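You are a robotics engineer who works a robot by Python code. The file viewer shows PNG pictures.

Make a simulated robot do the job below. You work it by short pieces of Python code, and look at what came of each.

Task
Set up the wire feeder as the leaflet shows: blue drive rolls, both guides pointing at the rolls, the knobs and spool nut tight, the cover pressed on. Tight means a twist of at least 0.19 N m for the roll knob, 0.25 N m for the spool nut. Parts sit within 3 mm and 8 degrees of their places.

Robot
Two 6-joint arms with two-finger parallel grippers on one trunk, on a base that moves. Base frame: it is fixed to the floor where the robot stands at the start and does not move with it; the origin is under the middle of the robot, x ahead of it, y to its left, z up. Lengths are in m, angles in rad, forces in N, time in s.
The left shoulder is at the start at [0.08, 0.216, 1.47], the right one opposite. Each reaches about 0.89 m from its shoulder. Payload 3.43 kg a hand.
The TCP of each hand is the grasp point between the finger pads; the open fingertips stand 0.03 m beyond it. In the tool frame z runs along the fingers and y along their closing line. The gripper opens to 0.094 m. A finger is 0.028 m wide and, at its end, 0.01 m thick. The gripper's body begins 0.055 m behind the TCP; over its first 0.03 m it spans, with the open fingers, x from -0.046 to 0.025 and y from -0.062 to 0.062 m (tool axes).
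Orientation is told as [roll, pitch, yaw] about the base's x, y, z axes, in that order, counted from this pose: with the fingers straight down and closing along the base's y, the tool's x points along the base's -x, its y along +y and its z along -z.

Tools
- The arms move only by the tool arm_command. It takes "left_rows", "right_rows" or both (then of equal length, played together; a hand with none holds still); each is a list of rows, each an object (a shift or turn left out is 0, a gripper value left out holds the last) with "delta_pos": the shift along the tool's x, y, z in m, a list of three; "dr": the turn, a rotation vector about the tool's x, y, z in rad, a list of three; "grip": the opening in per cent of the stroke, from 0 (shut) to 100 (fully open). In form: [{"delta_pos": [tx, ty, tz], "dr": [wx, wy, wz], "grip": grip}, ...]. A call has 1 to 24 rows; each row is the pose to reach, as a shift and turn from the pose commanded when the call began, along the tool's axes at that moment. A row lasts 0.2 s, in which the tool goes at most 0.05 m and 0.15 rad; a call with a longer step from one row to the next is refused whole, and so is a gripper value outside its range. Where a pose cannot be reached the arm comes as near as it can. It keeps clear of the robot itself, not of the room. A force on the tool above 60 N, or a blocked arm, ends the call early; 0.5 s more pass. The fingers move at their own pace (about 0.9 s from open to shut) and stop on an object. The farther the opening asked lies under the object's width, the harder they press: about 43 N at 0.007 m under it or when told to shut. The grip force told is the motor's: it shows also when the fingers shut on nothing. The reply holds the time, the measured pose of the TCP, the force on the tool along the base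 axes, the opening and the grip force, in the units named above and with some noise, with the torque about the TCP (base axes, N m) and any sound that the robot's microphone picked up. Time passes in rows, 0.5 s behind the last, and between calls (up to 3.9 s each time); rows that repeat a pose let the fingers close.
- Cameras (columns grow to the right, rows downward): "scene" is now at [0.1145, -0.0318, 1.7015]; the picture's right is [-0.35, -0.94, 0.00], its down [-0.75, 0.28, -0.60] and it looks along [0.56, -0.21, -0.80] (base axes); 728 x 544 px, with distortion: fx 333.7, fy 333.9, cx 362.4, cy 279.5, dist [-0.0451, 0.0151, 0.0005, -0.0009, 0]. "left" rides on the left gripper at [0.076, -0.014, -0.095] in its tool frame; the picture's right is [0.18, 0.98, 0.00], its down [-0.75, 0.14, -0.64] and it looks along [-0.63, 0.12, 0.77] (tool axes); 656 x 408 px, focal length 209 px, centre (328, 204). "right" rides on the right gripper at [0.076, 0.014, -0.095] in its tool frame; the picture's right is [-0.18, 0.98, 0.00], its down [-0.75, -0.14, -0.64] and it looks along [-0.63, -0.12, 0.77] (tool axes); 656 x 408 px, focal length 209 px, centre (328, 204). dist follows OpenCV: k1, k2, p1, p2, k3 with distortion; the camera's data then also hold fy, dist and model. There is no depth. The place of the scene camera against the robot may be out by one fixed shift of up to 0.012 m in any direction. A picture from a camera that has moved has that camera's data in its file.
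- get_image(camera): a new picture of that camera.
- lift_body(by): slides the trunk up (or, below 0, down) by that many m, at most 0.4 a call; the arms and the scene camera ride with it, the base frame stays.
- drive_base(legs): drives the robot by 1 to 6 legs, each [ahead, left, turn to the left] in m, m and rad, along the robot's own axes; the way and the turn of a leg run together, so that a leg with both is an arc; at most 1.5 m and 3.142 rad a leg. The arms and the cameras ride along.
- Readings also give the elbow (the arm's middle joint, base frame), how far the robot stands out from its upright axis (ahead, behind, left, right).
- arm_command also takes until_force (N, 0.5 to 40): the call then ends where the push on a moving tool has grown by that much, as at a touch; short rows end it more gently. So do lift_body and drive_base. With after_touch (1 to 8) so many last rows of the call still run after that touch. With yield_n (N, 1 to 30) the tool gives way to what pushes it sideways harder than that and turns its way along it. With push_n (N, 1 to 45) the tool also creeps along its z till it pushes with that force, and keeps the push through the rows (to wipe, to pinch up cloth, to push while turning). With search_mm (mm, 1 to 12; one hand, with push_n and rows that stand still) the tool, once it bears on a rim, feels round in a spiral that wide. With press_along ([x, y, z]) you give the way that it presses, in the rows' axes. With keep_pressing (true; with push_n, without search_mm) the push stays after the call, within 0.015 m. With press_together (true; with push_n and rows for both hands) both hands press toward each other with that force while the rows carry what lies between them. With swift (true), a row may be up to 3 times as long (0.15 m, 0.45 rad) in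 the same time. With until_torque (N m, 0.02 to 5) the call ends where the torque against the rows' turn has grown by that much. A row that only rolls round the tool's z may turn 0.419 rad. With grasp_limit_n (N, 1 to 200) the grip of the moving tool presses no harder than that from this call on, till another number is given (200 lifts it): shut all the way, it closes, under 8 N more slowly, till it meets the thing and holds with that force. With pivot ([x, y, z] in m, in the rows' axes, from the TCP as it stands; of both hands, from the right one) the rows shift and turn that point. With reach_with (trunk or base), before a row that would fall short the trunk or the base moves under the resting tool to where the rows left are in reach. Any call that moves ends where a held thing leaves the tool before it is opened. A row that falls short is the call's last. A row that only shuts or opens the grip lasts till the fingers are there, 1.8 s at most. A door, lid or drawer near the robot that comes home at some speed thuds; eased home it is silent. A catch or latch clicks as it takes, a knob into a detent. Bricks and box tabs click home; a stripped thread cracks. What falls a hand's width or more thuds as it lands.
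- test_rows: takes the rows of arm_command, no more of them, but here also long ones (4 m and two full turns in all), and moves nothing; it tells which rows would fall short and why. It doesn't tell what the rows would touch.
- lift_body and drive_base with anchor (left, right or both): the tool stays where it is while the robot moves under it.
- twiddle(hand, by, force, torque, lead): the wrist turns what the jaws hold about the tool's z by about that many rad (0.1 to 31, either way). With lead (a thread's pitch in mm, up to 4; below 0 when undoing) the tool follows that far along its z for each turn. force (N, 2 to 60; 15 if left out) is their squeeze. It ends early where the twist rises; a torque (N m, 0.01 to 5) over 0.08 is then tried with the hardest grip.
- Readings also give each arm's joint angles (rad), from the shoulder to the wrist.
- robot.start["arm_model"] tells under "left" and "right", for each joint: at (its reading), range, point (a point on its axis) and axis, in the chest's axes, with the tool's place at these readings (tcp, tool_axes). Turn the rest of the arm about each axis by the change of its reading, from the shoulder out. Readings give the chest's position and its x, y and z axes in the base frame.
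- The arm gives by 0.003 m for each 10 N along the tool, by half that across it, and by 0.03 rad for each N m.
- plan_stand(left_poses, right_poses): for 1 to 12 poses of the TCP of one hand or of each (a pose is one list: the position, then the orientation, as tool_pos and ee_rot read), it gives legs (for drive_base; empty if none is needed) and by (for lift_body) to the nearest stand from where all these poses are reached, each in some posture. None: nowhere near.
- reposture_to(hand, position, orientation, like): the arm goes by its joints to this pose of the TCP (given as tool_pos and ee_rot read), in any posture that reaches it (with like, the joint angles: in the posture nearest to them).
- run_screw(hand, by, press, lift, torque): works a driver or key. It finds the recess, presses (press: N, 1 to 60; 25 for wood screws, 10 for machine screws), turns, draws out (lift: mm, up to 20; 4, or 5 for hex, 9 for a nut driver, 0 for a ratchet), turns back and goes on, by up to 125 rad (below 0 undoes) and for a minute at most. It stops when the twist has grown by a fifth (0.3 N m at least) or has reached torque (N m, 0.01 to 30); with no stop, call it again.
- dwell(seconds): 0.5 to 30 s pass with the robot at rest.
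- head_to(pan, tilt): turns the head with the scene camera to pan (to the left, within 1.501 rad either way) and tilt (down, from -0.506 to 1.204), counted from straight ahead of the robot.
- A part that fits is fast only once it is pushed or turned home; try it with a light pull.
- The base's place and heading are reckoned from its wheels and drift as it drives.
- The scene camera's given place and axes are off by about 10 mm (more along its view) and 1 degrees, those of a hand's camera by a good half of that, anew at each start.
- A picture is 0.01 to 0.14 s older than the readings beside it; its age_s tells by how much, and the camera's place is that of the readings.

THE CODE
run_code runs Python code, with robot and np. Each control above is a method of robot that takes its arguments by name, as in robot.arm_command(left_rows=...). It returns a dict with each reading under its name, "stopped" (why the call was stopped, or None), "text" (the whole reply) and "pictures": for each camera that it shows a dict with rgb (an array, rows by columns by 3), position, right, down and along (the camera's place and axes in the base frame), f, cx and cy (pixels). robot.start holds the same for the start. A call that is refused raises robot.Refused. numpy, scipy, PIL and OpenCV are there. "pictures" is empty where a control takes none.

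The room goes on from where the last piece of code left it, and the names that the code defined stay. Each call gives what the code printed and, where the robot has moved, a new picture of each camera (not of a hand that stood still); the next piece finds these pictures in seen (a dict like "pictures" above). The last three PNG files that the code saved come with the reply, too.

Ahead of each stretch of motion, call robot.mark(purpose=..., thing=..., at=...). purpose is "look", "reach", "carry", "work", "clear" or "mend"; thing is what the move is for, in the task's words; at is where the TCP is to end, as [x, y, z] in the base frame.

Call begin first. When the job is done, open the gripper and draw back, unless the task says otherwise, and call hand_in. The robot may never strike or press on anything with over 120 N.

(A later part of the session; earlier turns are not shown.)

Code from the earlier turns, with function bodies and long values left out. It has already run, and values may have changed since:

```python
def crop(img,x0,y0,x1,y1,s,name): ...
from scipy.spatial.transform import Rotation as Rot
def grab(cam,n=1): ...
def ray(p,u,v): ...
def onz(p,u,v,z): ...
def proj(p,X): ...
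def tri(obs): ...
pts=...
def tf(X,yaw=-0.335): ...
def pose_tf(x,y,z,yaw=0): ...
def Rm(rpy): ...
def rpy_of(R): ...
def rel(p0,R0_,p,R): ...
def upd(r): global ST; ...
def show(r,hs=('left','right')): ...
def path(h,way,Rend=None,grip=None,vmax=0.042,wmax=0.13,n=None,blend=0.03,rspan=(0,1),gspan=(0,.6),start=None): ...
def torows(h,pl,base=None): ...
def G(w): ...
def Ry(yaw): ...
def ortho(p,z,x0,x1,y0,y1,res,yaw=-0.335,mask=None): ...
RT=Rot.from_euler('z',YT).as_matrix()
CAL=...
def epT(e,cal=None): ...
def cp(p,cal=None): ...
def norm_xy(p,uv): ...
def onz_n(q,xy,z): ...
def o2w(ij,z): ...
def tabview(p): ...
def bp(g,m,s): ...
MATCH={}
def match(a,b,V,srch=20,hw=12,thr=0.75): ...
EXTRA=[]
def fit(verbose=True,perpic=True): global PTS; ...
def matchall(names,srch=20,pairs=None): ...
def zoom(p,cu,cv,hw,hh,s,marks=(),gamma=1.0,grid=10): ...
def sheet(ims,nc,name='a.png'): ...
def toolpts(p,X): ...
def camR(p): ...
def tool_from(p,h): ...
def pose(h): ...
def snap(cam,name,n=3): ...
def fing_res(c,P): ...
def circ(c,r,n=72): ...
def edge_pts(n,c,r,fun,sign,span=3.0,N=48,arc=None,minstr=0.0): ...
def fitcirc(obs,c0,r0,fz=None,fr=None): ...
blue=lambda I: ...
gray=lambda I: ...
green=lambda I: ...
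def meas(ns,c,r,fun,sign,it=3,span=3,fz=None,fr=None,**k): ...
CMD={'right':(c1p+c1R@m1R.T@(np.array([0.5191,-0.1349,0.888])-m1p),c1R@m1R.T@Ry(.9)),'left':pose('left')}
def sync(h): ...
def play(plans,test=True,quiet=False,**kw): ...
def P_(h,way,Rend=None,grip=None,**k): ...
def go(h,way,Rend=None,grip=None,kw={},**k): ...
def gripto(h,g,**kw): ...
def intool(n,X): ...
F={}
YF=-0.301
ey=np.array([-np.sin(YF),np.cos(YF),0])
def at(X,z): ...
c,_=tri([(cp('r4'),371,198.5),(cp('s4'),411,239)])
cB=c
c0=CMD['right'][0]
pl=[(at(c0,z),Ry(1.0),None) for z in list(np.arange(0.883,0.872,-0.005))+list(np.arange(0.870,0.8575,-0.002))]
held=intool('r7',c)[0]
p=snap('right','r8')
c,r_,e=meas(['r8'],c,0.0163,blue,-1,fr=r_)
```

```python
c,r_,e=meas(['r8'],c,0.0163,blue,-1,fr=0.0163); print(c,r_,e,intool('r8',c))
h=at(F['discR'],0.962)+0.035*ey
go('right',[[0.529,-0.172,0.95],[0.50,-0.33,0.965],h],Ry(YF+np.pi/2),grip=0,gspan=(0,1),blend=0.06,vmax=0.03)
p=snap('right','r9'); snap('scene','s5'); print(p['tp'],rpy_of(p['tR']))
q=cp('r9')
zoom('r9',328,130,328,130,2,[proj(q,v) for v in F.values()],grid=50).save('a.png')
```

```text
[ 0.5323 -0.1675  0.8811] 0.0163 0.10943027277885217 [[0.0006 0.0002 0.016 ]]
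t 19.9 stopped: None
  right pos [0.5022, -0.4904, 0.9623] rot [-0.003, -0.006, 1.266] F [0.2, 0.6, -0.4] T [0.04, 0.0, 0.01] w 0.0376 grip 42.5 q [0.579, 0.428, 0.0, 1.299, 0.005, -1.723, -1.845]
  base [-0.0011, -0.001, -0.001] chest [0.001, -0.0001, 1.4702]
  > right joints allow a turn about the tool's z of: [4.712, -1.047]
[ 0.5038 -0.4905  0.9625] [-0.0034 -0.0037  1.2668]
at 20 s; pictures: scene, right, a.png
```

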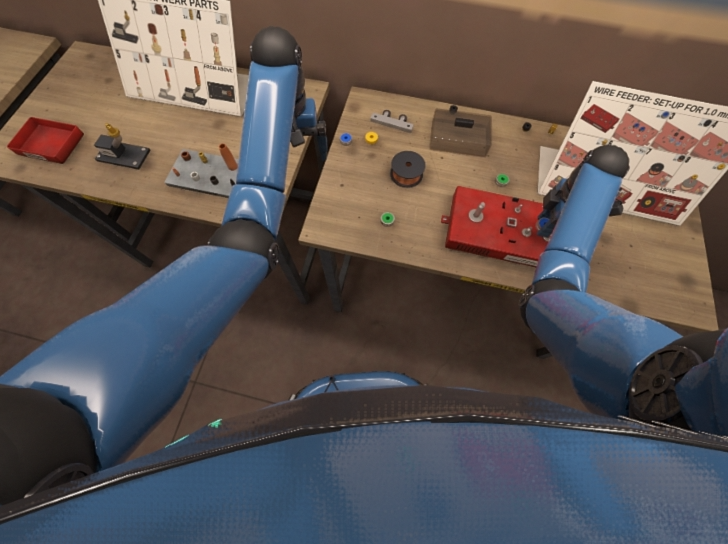

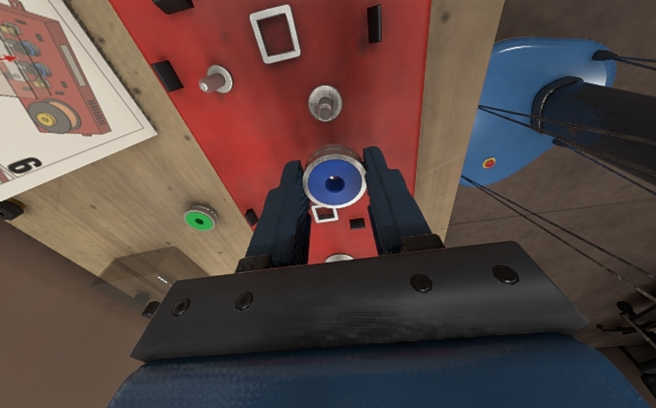

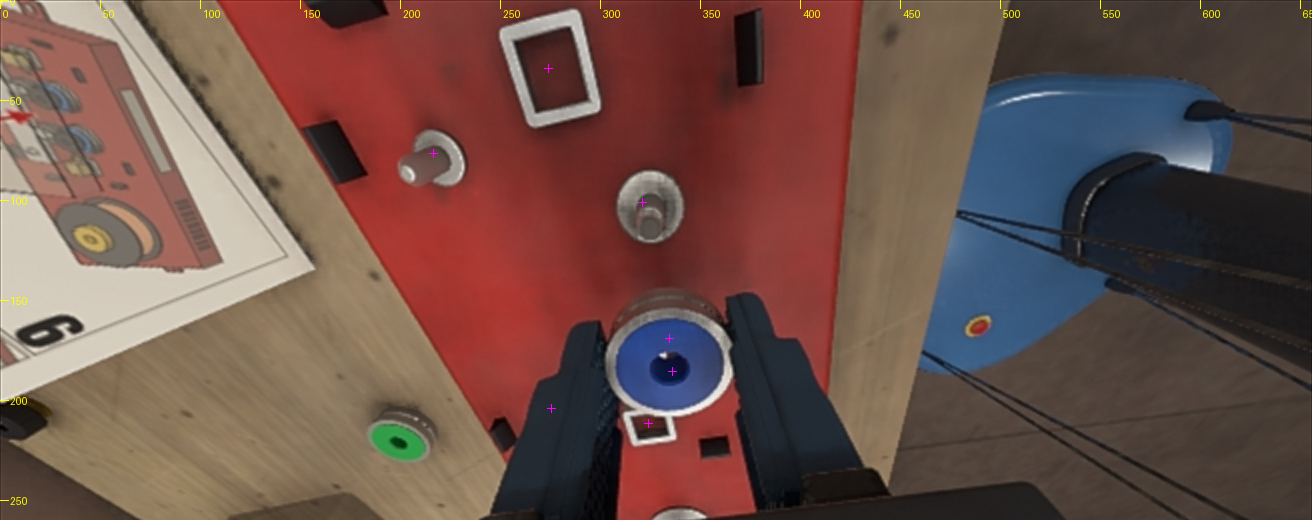

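```python
V=matchall(['r9','r5','r4','r1','r0','s3','s0','l0'],5,[('r9','r4'),('r9','r0'),('r9','s3'),('r9','r1'),('r9','s0'),('r5','r1'),('r5','r4'),('r5','l0')]); fit(False)
c,r_,e=meas(['r9'],toolpts('r9',[0.0006,0,0.016])[0],0.0163,blue,-1,fr=0.0163); held=intool('r9',c)[0]; print('held',held,e)
white=lambda I:(I[...,1]+I[...,2])/2
for k,uv,ns,r0_ in (('discR',(325,102.5),['r9','s3'],0.0125),('postR',(218,79),['r9','s3'],0.008),('spin',None,['r4','r0','s3'],0.018),('discL',None,['r0','s3'],0.0125)):
    c=onz(cp('r9'),*uv,0.89) if uv else F[k]
    c,r_,e=meas(ns,c,r0_,white,-1,span=2); print(k,c,r_,e,c@RT); F[k]=c; F[k+'_r']=r_
q=cp('r9')
sheet([zoom('r9',325,105,25,25,14,[proj(q,circ(F['discR'],F['discR_r'])),proj(q,circ(at(F['discR'],.914),.004))],grid=5),zoom('r9',215,80,25,25,14,[proj(q,circ(F['postR'],F['postR_r']))],grid=5),zoom('r9',275,33,35,35,10,grid=5),zoom('r9',25,205,25,25,14,gamma=.6)],2)
```

```text
zt 0.8379 +- 0.0003
right [-0.0044  0.0001  0.0093  0.0037  0.      0.0074] +- [0.0002 0.0002 0.0003 0.0005 0.0007 0.0007]
left [-0.0003  0.      0.0066 -0.0082 -0.0033 -0.0046] +- [0.0002 0.0003 0.0004 0.0012 0.0011 0.0011]
scene [-0.007  -0.0077  0.0196 -0.0052 -0.0016 -0.0268] +- [0.0035 0.0022 0.0033 0.0009 0.0009 0.0009]
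sshift [ 0.0016  0.006  -0.0028] ep {0: array([0., 0., 0.])}
held [0.     0.     0.0173] 0.11825303169549206
discR [ 0.4944 -0.5209  0.892 ] 0.011683341394920553 0.09847070405716682 [ 0.6381 -0.3294  0.892 ]
postR [ 0.5483 -0.567   0.8907] 0.00793133784905923 0.09563735810094567 [ 0.7042 -0.3552  0.8907]
spin [ 0.5719 -0.3419  0.8897] 0.019987722488202818 0.10054545072320759 [ 0.6525 -0.1349  0.8897]
discL [ 0.5115 -0.4682  0.891 ] 0.012419694049829106 0.14712394089601474 [ 0.637 -0.274  0.891]
at 20 s; pictures: a.png
```

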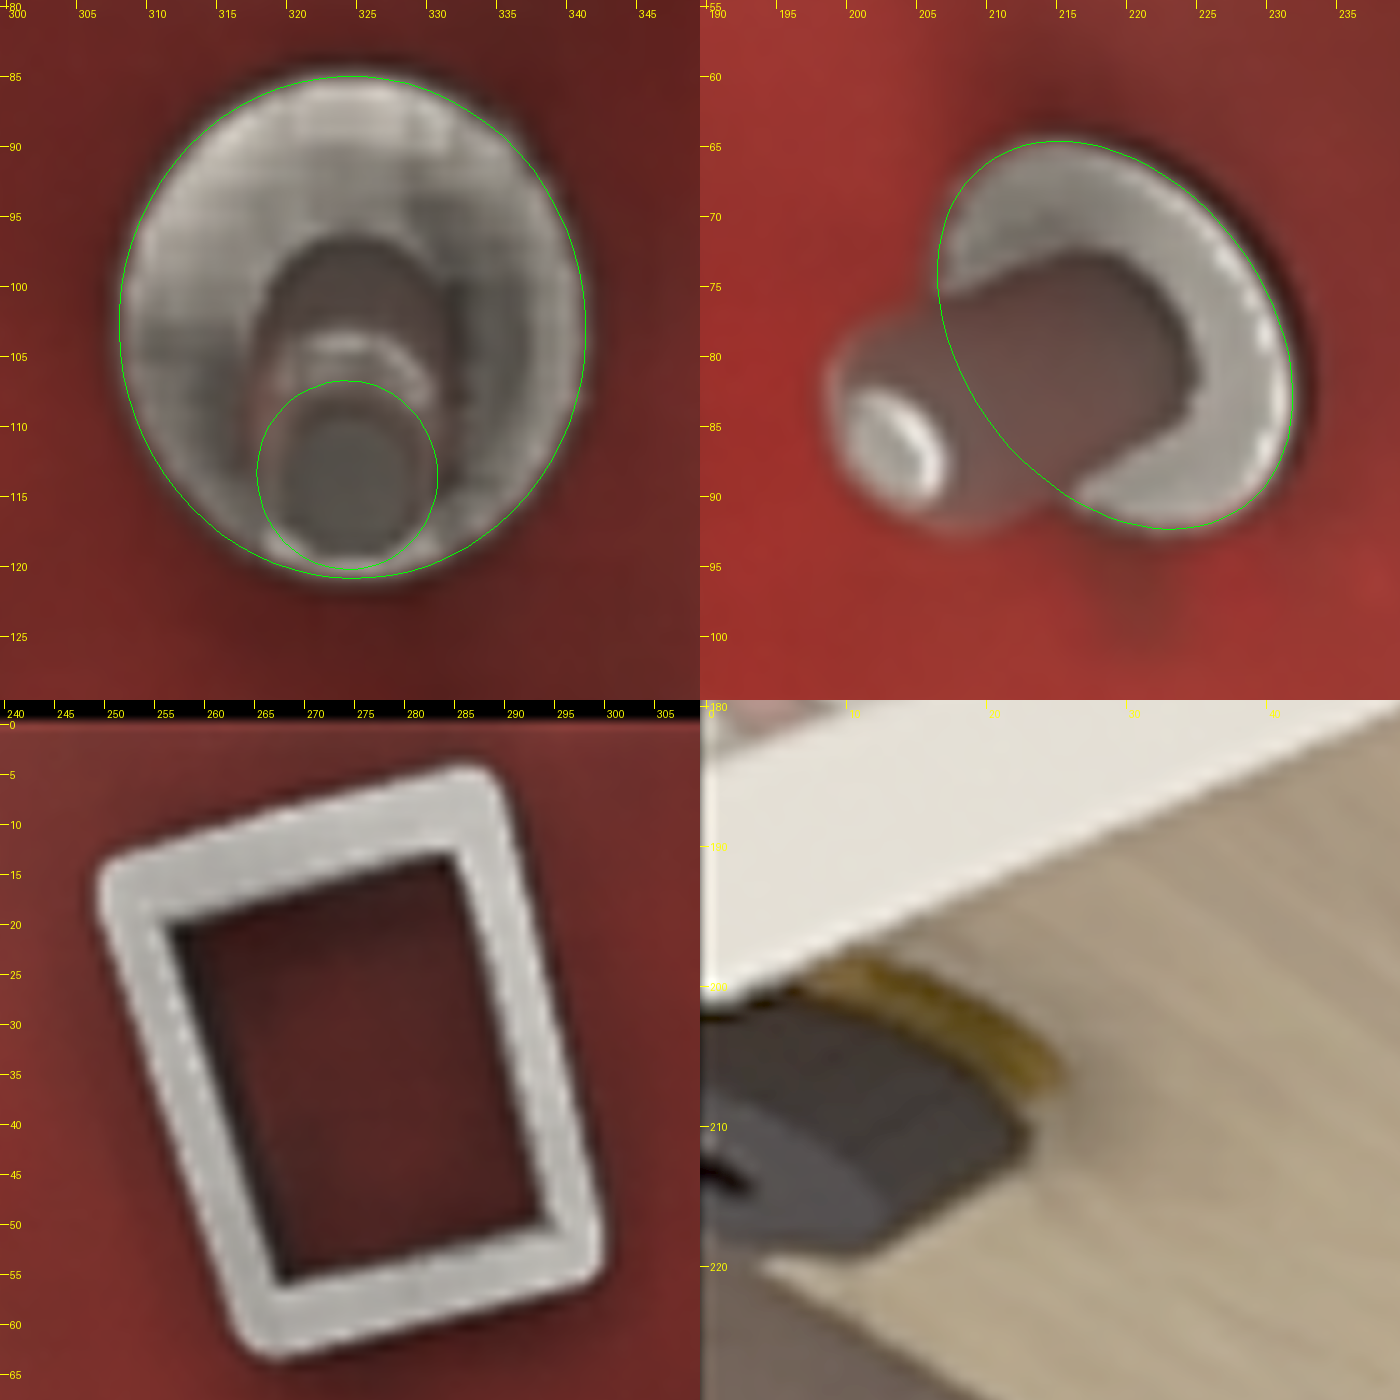

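```python
print(CMD['right'][0],rpy_of(CMD['right'][1]))
heldw=toolpts('r9',held+[0,0,0.016])[0]
d=F['discR']-heldw; print(d)
tgt=CMD['right'][0]+d
go('right',[at(tgt,0.958),at(tgt,0.951)],Ry(YF+np.pi/2),vmax=0.02,blend=0.008)
p=snap('right','r10'); print(p['tp'],rpy_of(p['tR']), 'roll bottom',toolpts('r10',held+[0,0,0.016])[0])
V=matchall(['r10','r9','r4','r0'],5,[('r10','r9'),('r10','r4'),('r10','r0')]); fit(False); print(CAL['pic']['r10'],CAL['pic']['r9'])
c,r_,e=meas(['r10'],F['postR'],0.008,white,-1,span=2,fz=F['postR'][2]); print(c-F['postR'],r_)
q=cp('r10')
zoom('r10',335,165,60,55,8,[proj(q,circ(F['discR'],F['discR_r'])),proj(q,circ(at(F['discR'],.914),.004))],gamma=.6).save('a.png')
```

```text
[ 0.5063 -0.4896  0.962 ] [-0.      0.      1.2698]
[-0.0096 -0.0304 -0.0372]
t 20.8 stopped: None
  right pos [0.4928, -0.5193, 0.9518] rot [-0.003, -0.006, 1.266] F [-1.1, 0.1, -0.6] T [0.01, -0.06, 0.02] w 0.0376 grip 42.5 q [0.639, 0.452, 0.0, 1.223, 0.005, -1.674, -1.902]
  base [-0.0011, -0.001, -0.001] chest [0.0013, 0.0, 1.4702]
  > right joints allow a turn about the tool's z of: [4.887, -1.047]
[ 0.4929 -0.5197  0.9512] [-0.0018 -0.0052  1.2661] roll bottom [ 0.493  -0.5195  0.918 ]
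zt 0.8380 +- 0.0003
right [-0.0044  0.0001  0.0092  0.0037 -0.0006  0.0078] +- [0.0002 0.0002 0.0003 0.0005 0.0006 0.0006]
left [-0.0003  0.      0.0065 -0.0084 -0.0036 -0.0041] +- [0.0002 0.0003 0.0004 0.0012 0.0011 0.0011]
scene [-0.007  -0.0078  0.0196 -0.005  -0.0013 -0.0261] +- [0.0035 0.0022 0.0033 0.0008 0.0009 0.0008]
sshift [ 0.0014  0.0063 -0.003 ] ep {0: array([0., 0., 0.])}
[-0.0005  0.0001  0.0002  0.0001 -0.0005 -0.0016] [ 0.0002 -0.0002  0.0003  0.0003  0.     -0.0008]
[-0.0004  0.0001  0.    ] 0.007931292899700359
at 21 s; pictures: scene, right, a.png
```

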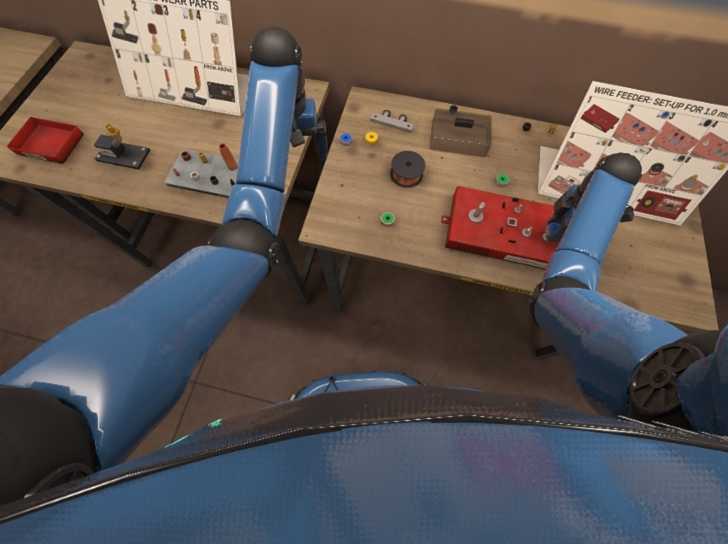

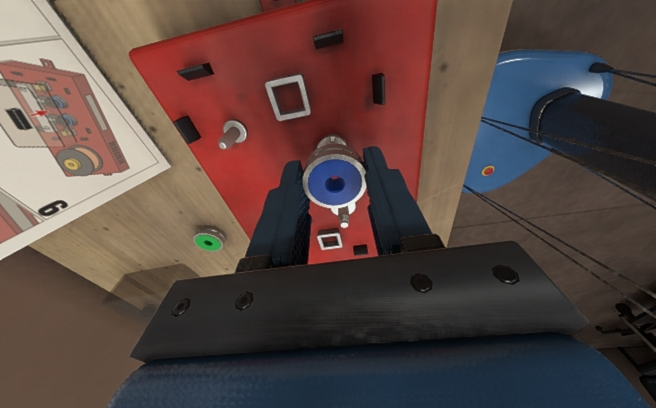

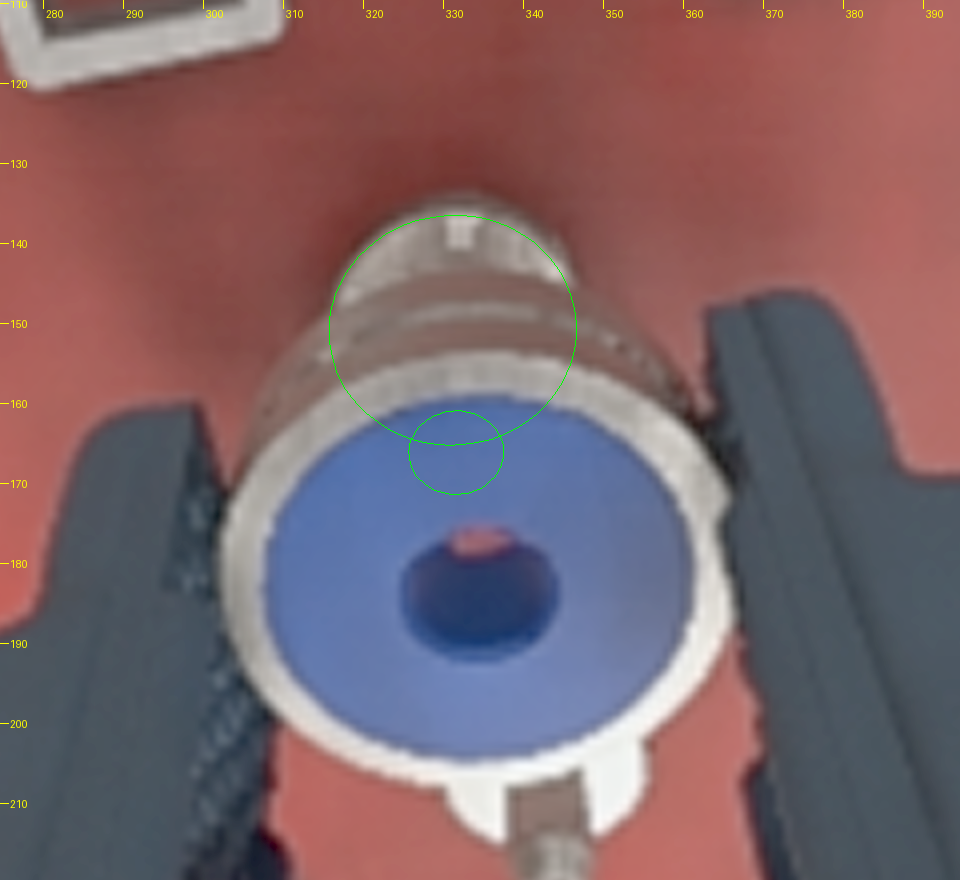

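```python
tgt=CMD['right'][0]+[0.0008,-0.0012,0]
pl=[(at(tgt,z),Ry(YF+np.pi/2),None) for z in np.arange(0.949,0.918,-0.003)]
r=play({'right':pl},until_force=6)
p=snap('right','r11'); print(p['tp'],rpy_of(p['tR']), 'roll bottom',toolpts('r11',held+[0,0,0.016])[0])
zoom('r11',335,175,60,55,8,gamma=.6).save('a.png')
```

```text
(resynced right)
t 22.6 stopped: stopped in row 7 (right hand): the force on the tool changed by as much as was asked; the commanded pose now lies on the row's line, as far along as the tool got
  right pos [0.4943, -0.5209, 0.9374] rot [-0.001, -0.006, 1.266] F [-1.5, 1.1, -0.8] T [0.05, 0.08, 0.0] w 0.0376 grip 43.2 q [0.639, 0.464, 0.0, 1.166, 0.005, -1.628, -1.902]
  base [-0.0011, -0.001, -0.001] chest [0.0008, -0.0001, 1.4702]
  > right joints allow a turn about the tool's z of: [4.887, -1.047]
[ 0.4954 -0.5209  0.9386] [-0.0023 -0.0051  1.2666] roll bottom [ 0.4955 -0.5207  0.9054]
at 23 s; pictures: scene, right, a.png
```

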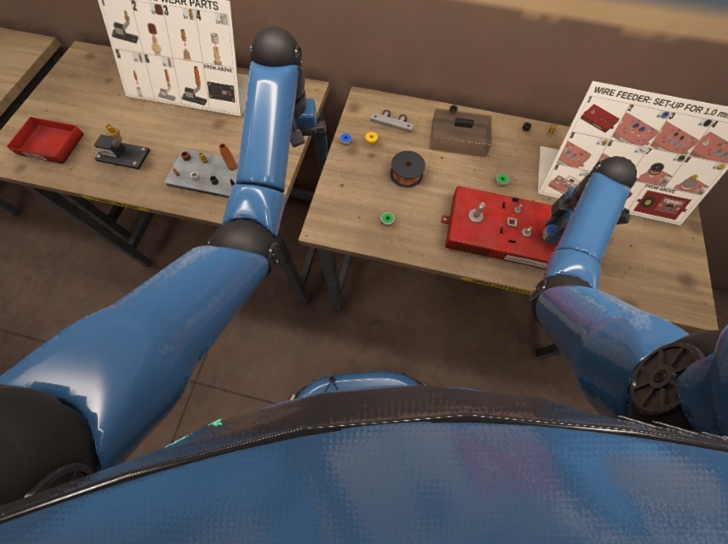

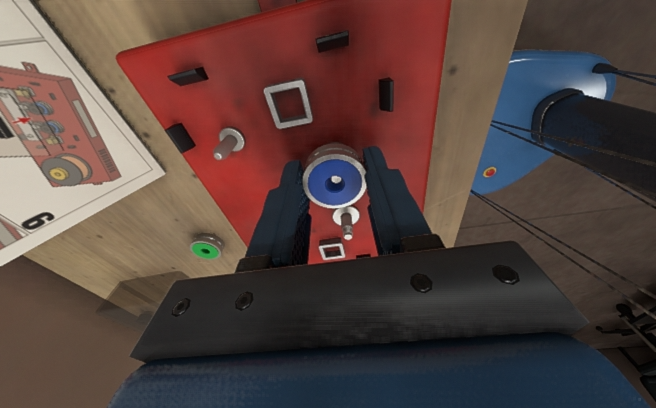

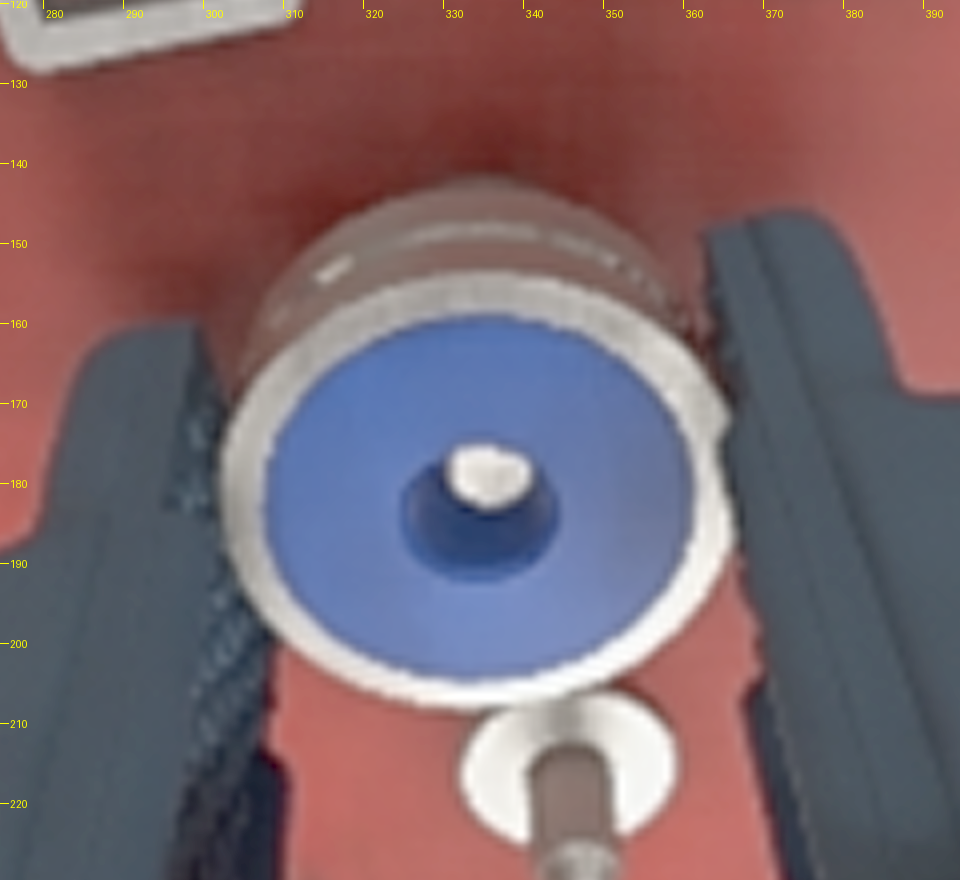

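```python
def press(h,n=3,grip=None,**kw):
    rows=[{'delta_pos':[0,0,0]} for i in range(n)]
    r=upd(robot.arm_command(**{h+'_rows':rows},**kw)); sync(h); show(r,(h,)); return r
robot.mark(purpose='work',thing='blue drive roll',at=list(at(F['discR'],0.924)))
r=press('right',push_n=12,search_mm=3)
p=snap('right','r12'); print(p['tp'],rpy_of(p['tR']), 'roll bottom',toolpts('r12',held+[0,0,0.016])[0])
zoom('r12',335,175,60,55,8,gamma=.6).save('a.png')
```

```text
t 30.8 stopped: stopped in row 3 (right hand): it sank and bears again, or is held from two sides; the commanded pose is now the measured one
  right pos [0.4912, -0.5221, 0.9247] rot [-0.015, -0.016, 1.272] F [3.1, 4.7, 0.2] T [0.09, -0.08, 0.02] w 0.0376 grip 43.5 q [0.646, 0.457, 0.0, 1.133, 0.021, -1.581, -1.918]
  base [-0.0013, -0.0011, -0.001] chest [0.0011, 0.0003, 1.4701]
  > right joints allow a turn about the tool's z of: [4.887, -1.047]
  > the right tool went since the first touch: [-0.0011, -0.0006, 0.0001]
[ 0.4931 -0.5207  0.9256] [-0.0152 -0.0156  1.2722] roll bottom [ 0.4937 -0.5203  0.8923]
at 31 s; pictures: scene, right, a.png
```

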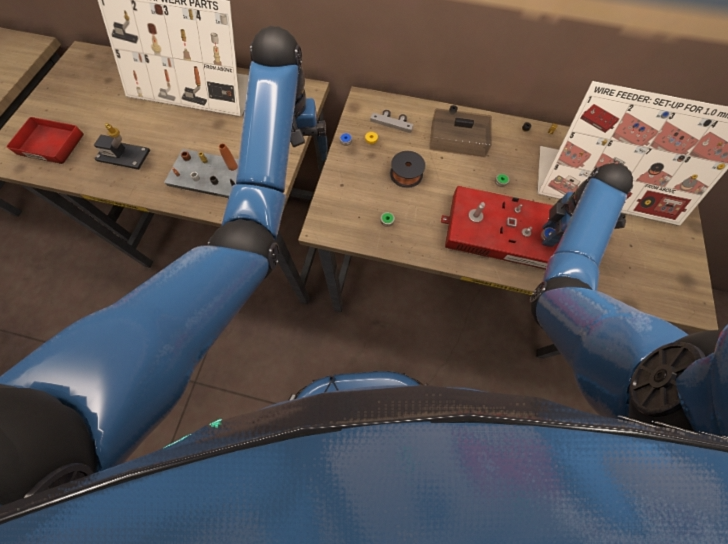

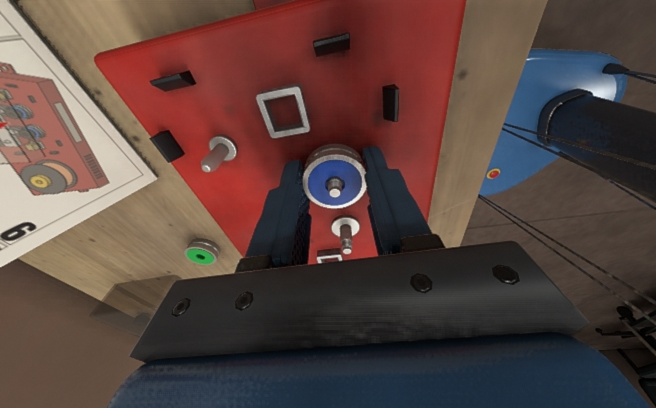

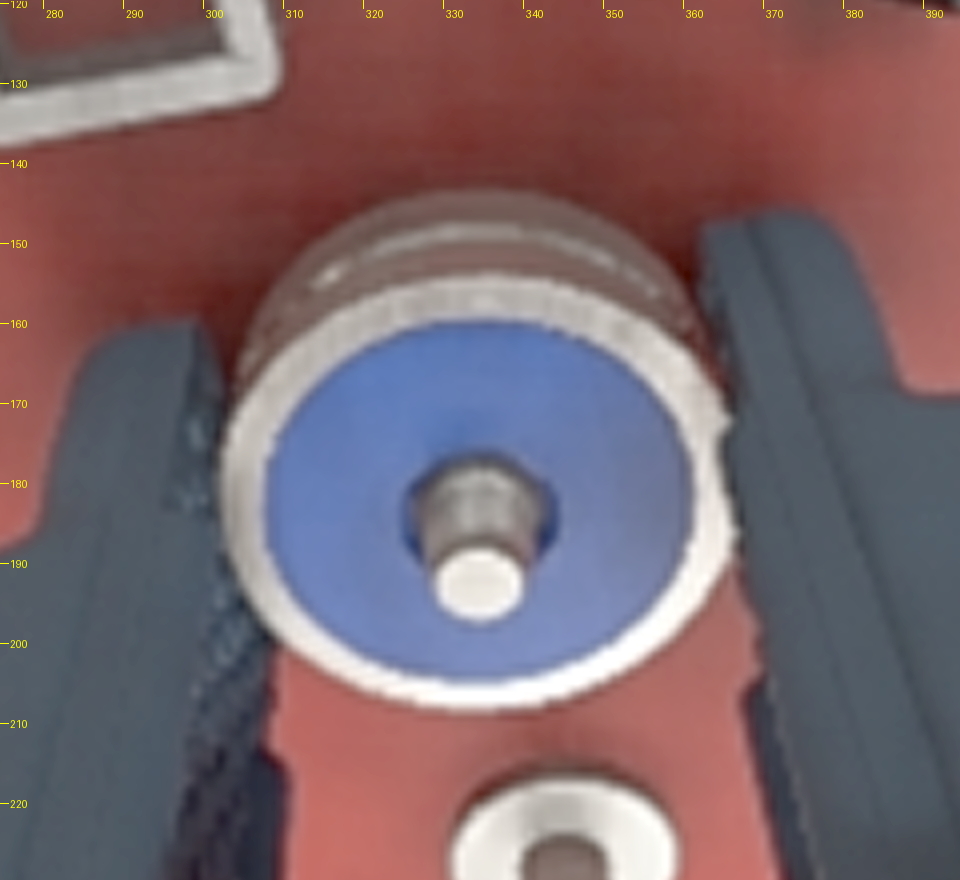

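```python
robot.mark(purpose='clear',thing='blue drive roll',at=list(at(F['discR'],0.995)))
c0=at(F['discR'],CMD['right'][0][2]); Rv=Ry(YF+np.pi/2)
pl=[(c0,Rv,G(.054))]*3+P_('right',[at(c0,0.995)],Rv,start=(c0,Rv),vmax=0.03)
play({'right':pl})
p=snap('right','r13'); snap('scene','s6')
c,r_,e=meas(['r13','s6'],at(F['discR'],.908),0.0163,blue,-1,fr=.0163); print(c,r_,e)
sheet([zoom('r13',540,150,115,150,4,gamma=.6,grid=20),zoom('r4',540,150,115,150,4,gamma=.6,grid=20)],2)
```

```text
t 33.2 stopped: None
  right pos [0.4912, -0.5233, 0.9949] rot [0.004, 0.004, 1.266] F [-0.4, 0.1, 1.3] T [0.01, 0.0, 0.03] w 0.0537 grip 0.1 q [0.641, 0.469, 0.0, 1.332, -0.002, -1.803, -1.906]
  base [-0.0011, -0.001, -0.001] chest [0.0011, -0.0001, 1.4702]
  > right joints allow a turn about the tool's z of: [4.887, -1.047]
[ 0.494  -0.5202  0.9091] 0.0163 0.18709792897401767
at 33 s; pictures: scene, right, a.png
```

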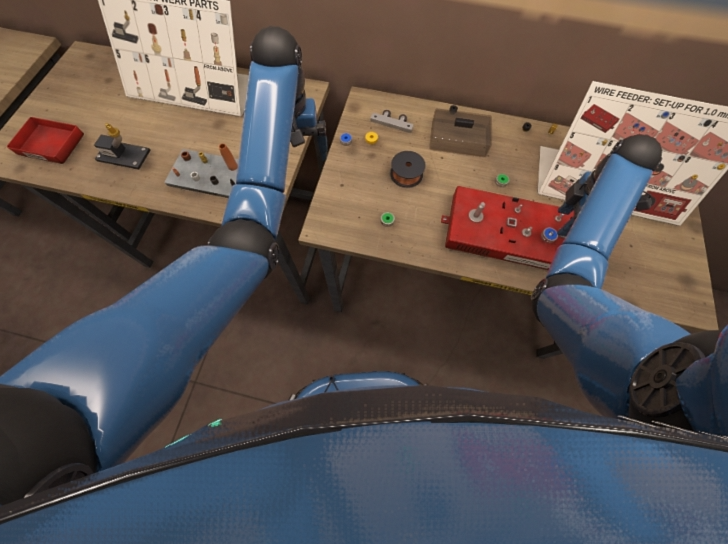

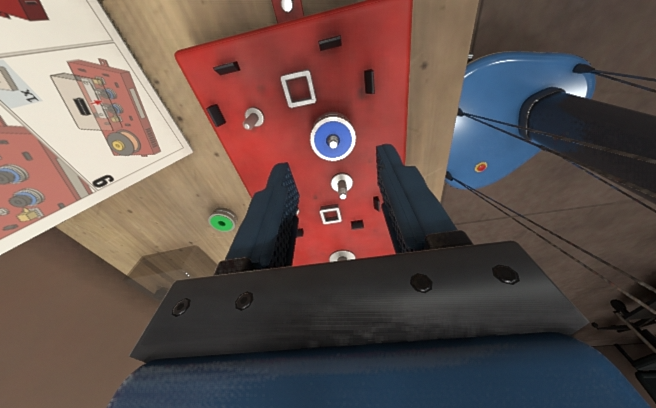

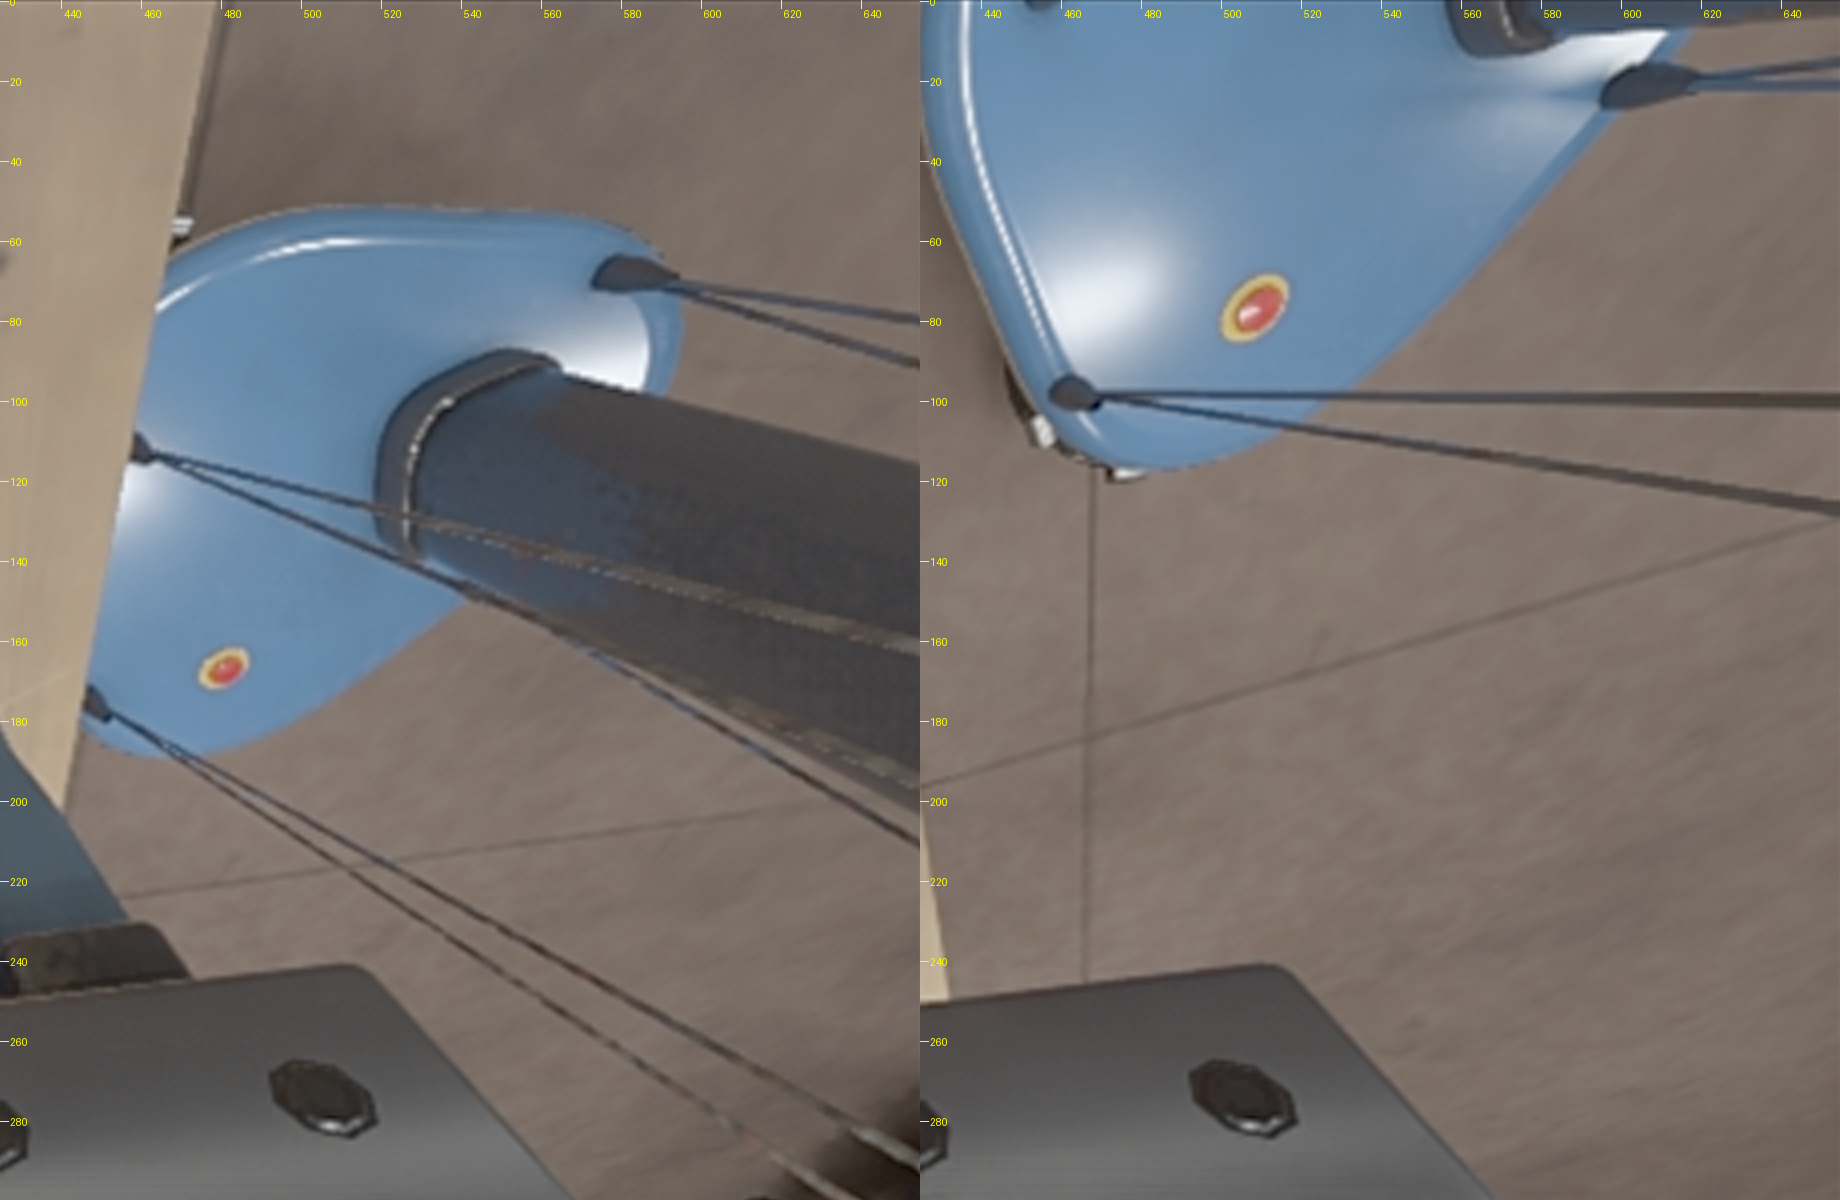

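```python
a,b=cp('r13'),cp('r4')
A,e=tri([(a,448,176),(b,463,98)]); print('anchor',A,e)
def plane(q,u0,u1): n=np.cross(ray(q,*u0),ray(q,*u1)); return n/np.linalg.norm(n)
for ua,ub in (((655,289),(655,100)),((633,299),(655,127))):
    d=np.cross(plane(a,(452,178),ua),plane(b,(468,99),ub)); d/=d[2]
    print([np.round(A+d*(z-A[2]),3) for z in (.6,.8,.84,1.0,1.3)])
print('rear anchor',tri([(a,459,111),(b,454,0)]))
# table edge and feeder in the table frame, with the fitted scene camera
s=cp('s6'); zt=CAL['zt']
cs=[onz(s,299,240,zt),onz(s,717,328,zt),onz(s,352,87,zt)]; print([c@RT for c in cs])
s0=cp('s0')
for k,(u,v,z) in pts.items(): print(k,(onz(s0,u,v,z)@RT).round(3))
for z in (1.08,1.1,1.12): print('leaf top',z,onz(s0,473.5,171.5,z)@RT,onz(s0,611,173,z)@RT)
```

```text
anchor [0.2331 0.0915 0.3108] [array([ 0.1, -0. ]), array([-0.1,  0.1])]
[array([0.173, 0.054, 0.6  ]), array([0.132, 0.029, 0.8  ]), array([0.123, 0.023, 0.84 ]), array([0.09 , 0.003, 1.   ]), array([ 0.028, -0.036,  1.3  ])]
[array([0.172, 0.092, 0.6  ]), array([0.13 , 0.093, 0.8  ]), array([0.121, 0.093, 0.84 ]), array([0.088, 0.093, 1.   ]), array([0.024, 0.094, 1.3  ])]
rear anchor (array([ 0.1552, -0.1582,  0.2818]), [array([-2.5,  0.9]), array([ 3.3, -2.7])])
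[array([0.4783, 0.3168, 0.838 ]), array([ 0.5231, -0.8137,  0.838 ]), array([1.0899, 0.3354, 0.838 ])]
blue far [0.848 0.287 0.855]
blue near [0.533 0.042 0.855]
green near [0.6   0.094 0.855]
green far [ 0.825 -0.206  0.855]
nut [0.874 0.211 0.855]
spool [0.77  0.075 0.89 ]
knobA [ 1.065 -0.019  0.855]
knobB [ 1.055 -0.261  0.855]
guideA [ 1.065 -0.345  0.855]
arm [0.961 0.164 0.85 ]
cover handle [ 0.94  -0.055  0.92 ]
spindle base [ 0.655 -0.138  0.885]
socketL [ 0.657 -0.234  0.89 ]
postL [ 0.703 -0.247  0.885]
tFL [0.476 0.316 0.84 ]
tFR [ 0.512 -0.813  0.84 ]
tBL [1.09  0.336 0.84 ]
leafL [ 0.815 -0.321  0.84 ]
leafR [ 0.822 -0.742  0.84 ]
leafback [ 1.002 -0.317  0.84 ]
feedFL [ 0.561 -0.075  0.885]
feedBL [ 0.735 -0.075  0.885]
leaf top 1.08 [ 0.9918 -0.3283  1.08  ] [ 1.0006 -0.7663  1.08  ]
leaf top 1.1 [ 0.9636 -0.3168  1.1   ] [ 0.9721 -0.7404  1.1   ]
leaf top 1.12 [ 0.9355 -0.3054  1.12  ] [ 0.9437 -0.7145  1.12  ]
at 33 s; pictures: none, as the robot has not moved
```

```python
RF=Rot.from_euler('z',YF).as_matrix()
def W(x,y,z=0): return RF@np.array([x,y,z])
def Fr(X): return np.asarray(X)@RF
roll2=onz(cp('s0'),276.5,254.5,0.854)
roll2,r_,e=meas(['s0','l0','s6'],roll2,0.0163,blue,-1,fz=0.854); print(roll2,Fr(roll2),r_,e)
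TH=-0.851; CEN=W(0.305,-0.192)
Rz=lambda a: Rot.from_euler('z',a).as_matrix()
relp=Rz(-TH)@(roll2-CEN); print(relp)
robot.mark(purpose='reach',thing='second blue drive roll',at=list(at(roll2,0.869)))
sync('left')
pl=P_('left',[[0.585,0.36,1.08],[0.45,0.56,1.05],at(relp,1.02)],Ry(0.25),G(0.065),blend=0.12,vmax=0.047)
r=play({'left':pl})
if r and not r['stopped']:
    d=0.7*CEN; al=Rz(-TH/2)@d/(np.sin(TH/2)/(TH/2)); print(al)
    r=upd(robot.drive_base(legs=[[al[0],al[1],TH]])); show(r); print(d)
    r=upd(robot.head_to(pan=0.35,tilt=1.08))
```

```text
[ 0.8997 -0.0067  0.854 ] [0.8612 0.2603 0.854 ] 0.016317142823212956 0.08789770785195858
[0.2378 0.6764 0.854 ]
NOT MOVED: left hand would fall short: row 3, 4, 5, 6, 7, 8 (row 3: joint 5 at its end (1 is at the shoulder); short by 0.024 m and 0.0 rad; another posture of the arm reaches the last pose; with reach_with the robot looks for a place from which the rows are in reach)
at 33 s; pictures: scene
```

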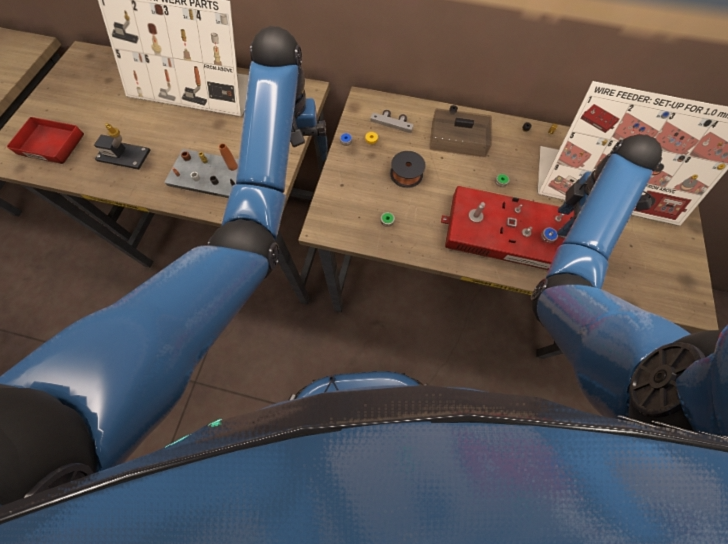

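```python
sh=np.array([0.08,0.216,0]); a0=-0.204; a1=np.arctan2(relp[1]-.216,relp[0]-.08); r1_=np.hypot(relp[1]-.216,relp[0]-.08)
way=[sh+[(0.569+(r1_-0.569)*u)*np.cos(a0+(a1-a0)*u),(0.569+(r1_-0.569)*u)*np.sin(a0+(a1-a0)*u),1.104-0.084*u**0.7] for u in np.linspace(.1,1,10)]
pl=P_('left',way,Ry(0.25),G(0.065),blend=0.04,vmax=0.047)
r=play({'left':pl})
if r and not r['stopped']:
    d=0.7*CEN; al=Rz(-TH/2)@d/(np.sin(TH/2)/(TH/2)); print(al)
    r=upd(robot.drive_base(legs=[[al[0],al[1],TH]])); show(r); print(d)
    r=upd(robot.head_to(pan=0.35,tilt=1.08))
```

```text
t 37.4 stopped: None
  left pos [0.2384, 0.6752, 1.0157] rot [-0.009, 0.002, 0.244] F [0.1, 0.1, -0.7] T [-0.02, -0.01, -0.02] w 0.0649 grip 0.0 q [1.241, 0.401, 0.0, 1.506, 0.005, -1.916, -0.995]
  base [-0.0011, -0.001, -0.001] chest [0.0009, 0.0001, 1.4702]
  > left joints allow a turn about the tool's z of: [1.92, -3.84]
[ 0.2356 -0.1101  0.    ]
t 40.3 stopped: None
  left pos [0.8163, 0.1162, 1.0156] rot [-0.009, 0.002, -0.546] F [0.7, -0.7, 0.7] T [-0.01, -0.02, -0.01] w 0.0649 grip 0.0 q [1.239, 0.403, 0.0, 1.506, 0.003, -1.916, -0.993]
  right pos [0.1439, -0.9083, 0.9943] rot [0.0, 0.002, 0.475] F [0.0, 0.2, 0.2] T [0.01, -0.01, 0.0] w 0.0537 grip 0.0 q [0.641, 0.471, 0.0, 1.328, -0.002, -1.801, -1.906]
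  base [0.1686, -0.1908, -0.786] chest [0.1692, -0.1902, 1.4684]
[ 0.1641 -0.1917  0.    ]
at 42 s; pictures: scene, right, left
```

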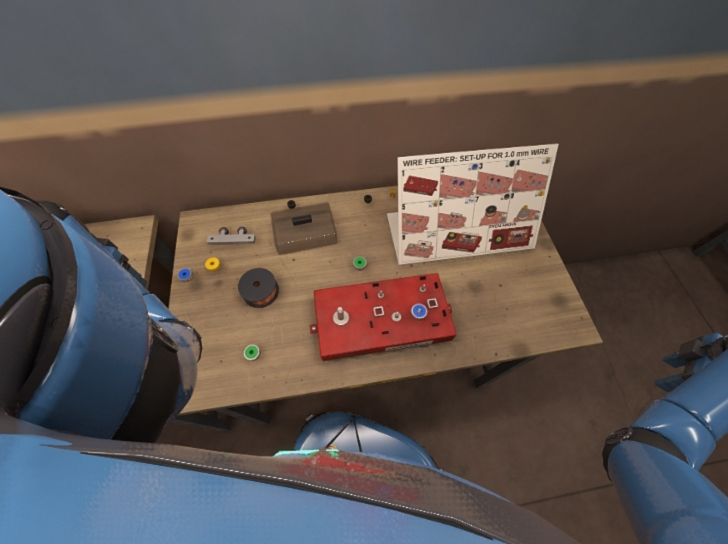

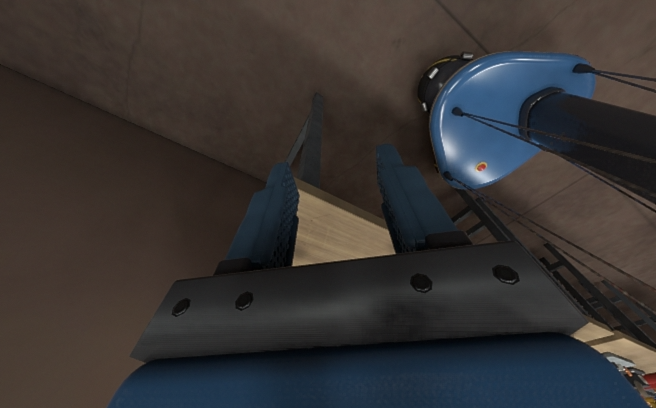

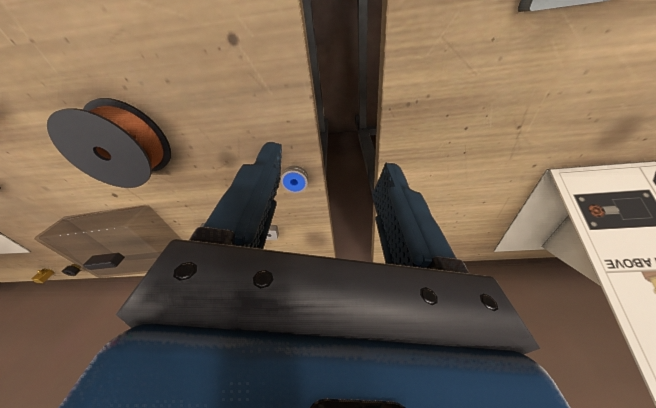

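```python
EP=1; CAL['ep'][1]=np.zeros(3)
snap('scene','s7',6); snap('left','l1',6)
V=matchall(['s7','s3','s0','l1','l0','r1','r4'],22,[('s7','s3'),('s7','s0'),('s7','l0'),('l1','l0'),('l1','s0'),('l1','s7'),('l1','r1')]); fit(False)
V=matchall(['s7','s3','s0','l1','l0','r1','r4'],5,[('s7','s3'),('s7','s0'),('s7','l0'),('l1','l0'),('l1','s0'),('l1','s7'),('l1','r1')]); fit(False)
print({k:len(v[0]) for k,v in MATCH.items() if k[0] in('s7','l1')})
sheet([zoom('l1',60,262,60,35,11,gamma=.8),zoom('l1',570,230,86,60,6)],1,'a.png')
zoom('s7',470,205,95,68,8,grid=0).save('b.png')
```

```text
zt 0.8380 +- 0.0003
right [-0.0044  0.0001  0.0092  0.0037 -0.0005  0.0076] +- [0.0002 0.0002 0.0003 0.0005 0.0006 0.0006]
left [-0.0001 -0.      0.0066 -0.0088 -0.0045 -0.0046] +- [0.0002 0.0002 0.0004 0.001  0.0009 0.0009]
scene [-0.0132 -0.0099  0.0143 -0.0052 -0.0021 -0.0264] +- [0.0019 0.0017 0.0022 0.0008 0.0008 0.0008]
sshift [ 0.0005 -0.0004 -0.0082] ep {0: array([0., 0., 0.]), 1: array([-0.0165, -0.0173, -0.051 ])}
zt 0.8381 +- 0.0003
right [-0.0044  0.0001  0.0091  0.0036 -0.0004  0.0076] +- [0.0002 0.0002 0.0003 0.0005 0.0006 0.0006]
left [-0.0001 -0.      0.0067 -0.0084 -0.0049 -0.0049] +- [0.0002 0.0002 0.0004 0.0008 0.0009 0.0009]
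scene [-0.0145 -0.0108  0.0147 -0.0051 -0.002  -0.0266] +- [0.0017 0.0014 0.002  0.0007 0.0007 0.0007]
sshift [-0.0007 -0.0016 -0.0081] ep {0: array([0., 0., 0.]), 1: array([-0.0169, -0.017 , -0.0529])}
{('s7', 's3'): 75, ('s7', 's0'): 86, ('s7', 'l0'): 17, ('l1', 'l0'): 25, ('l1', 's0'): 27, ('l1', 's7'): 20, ('l1', 'r1'): 14}
at 42 s; pictures: a.png, b.png
```

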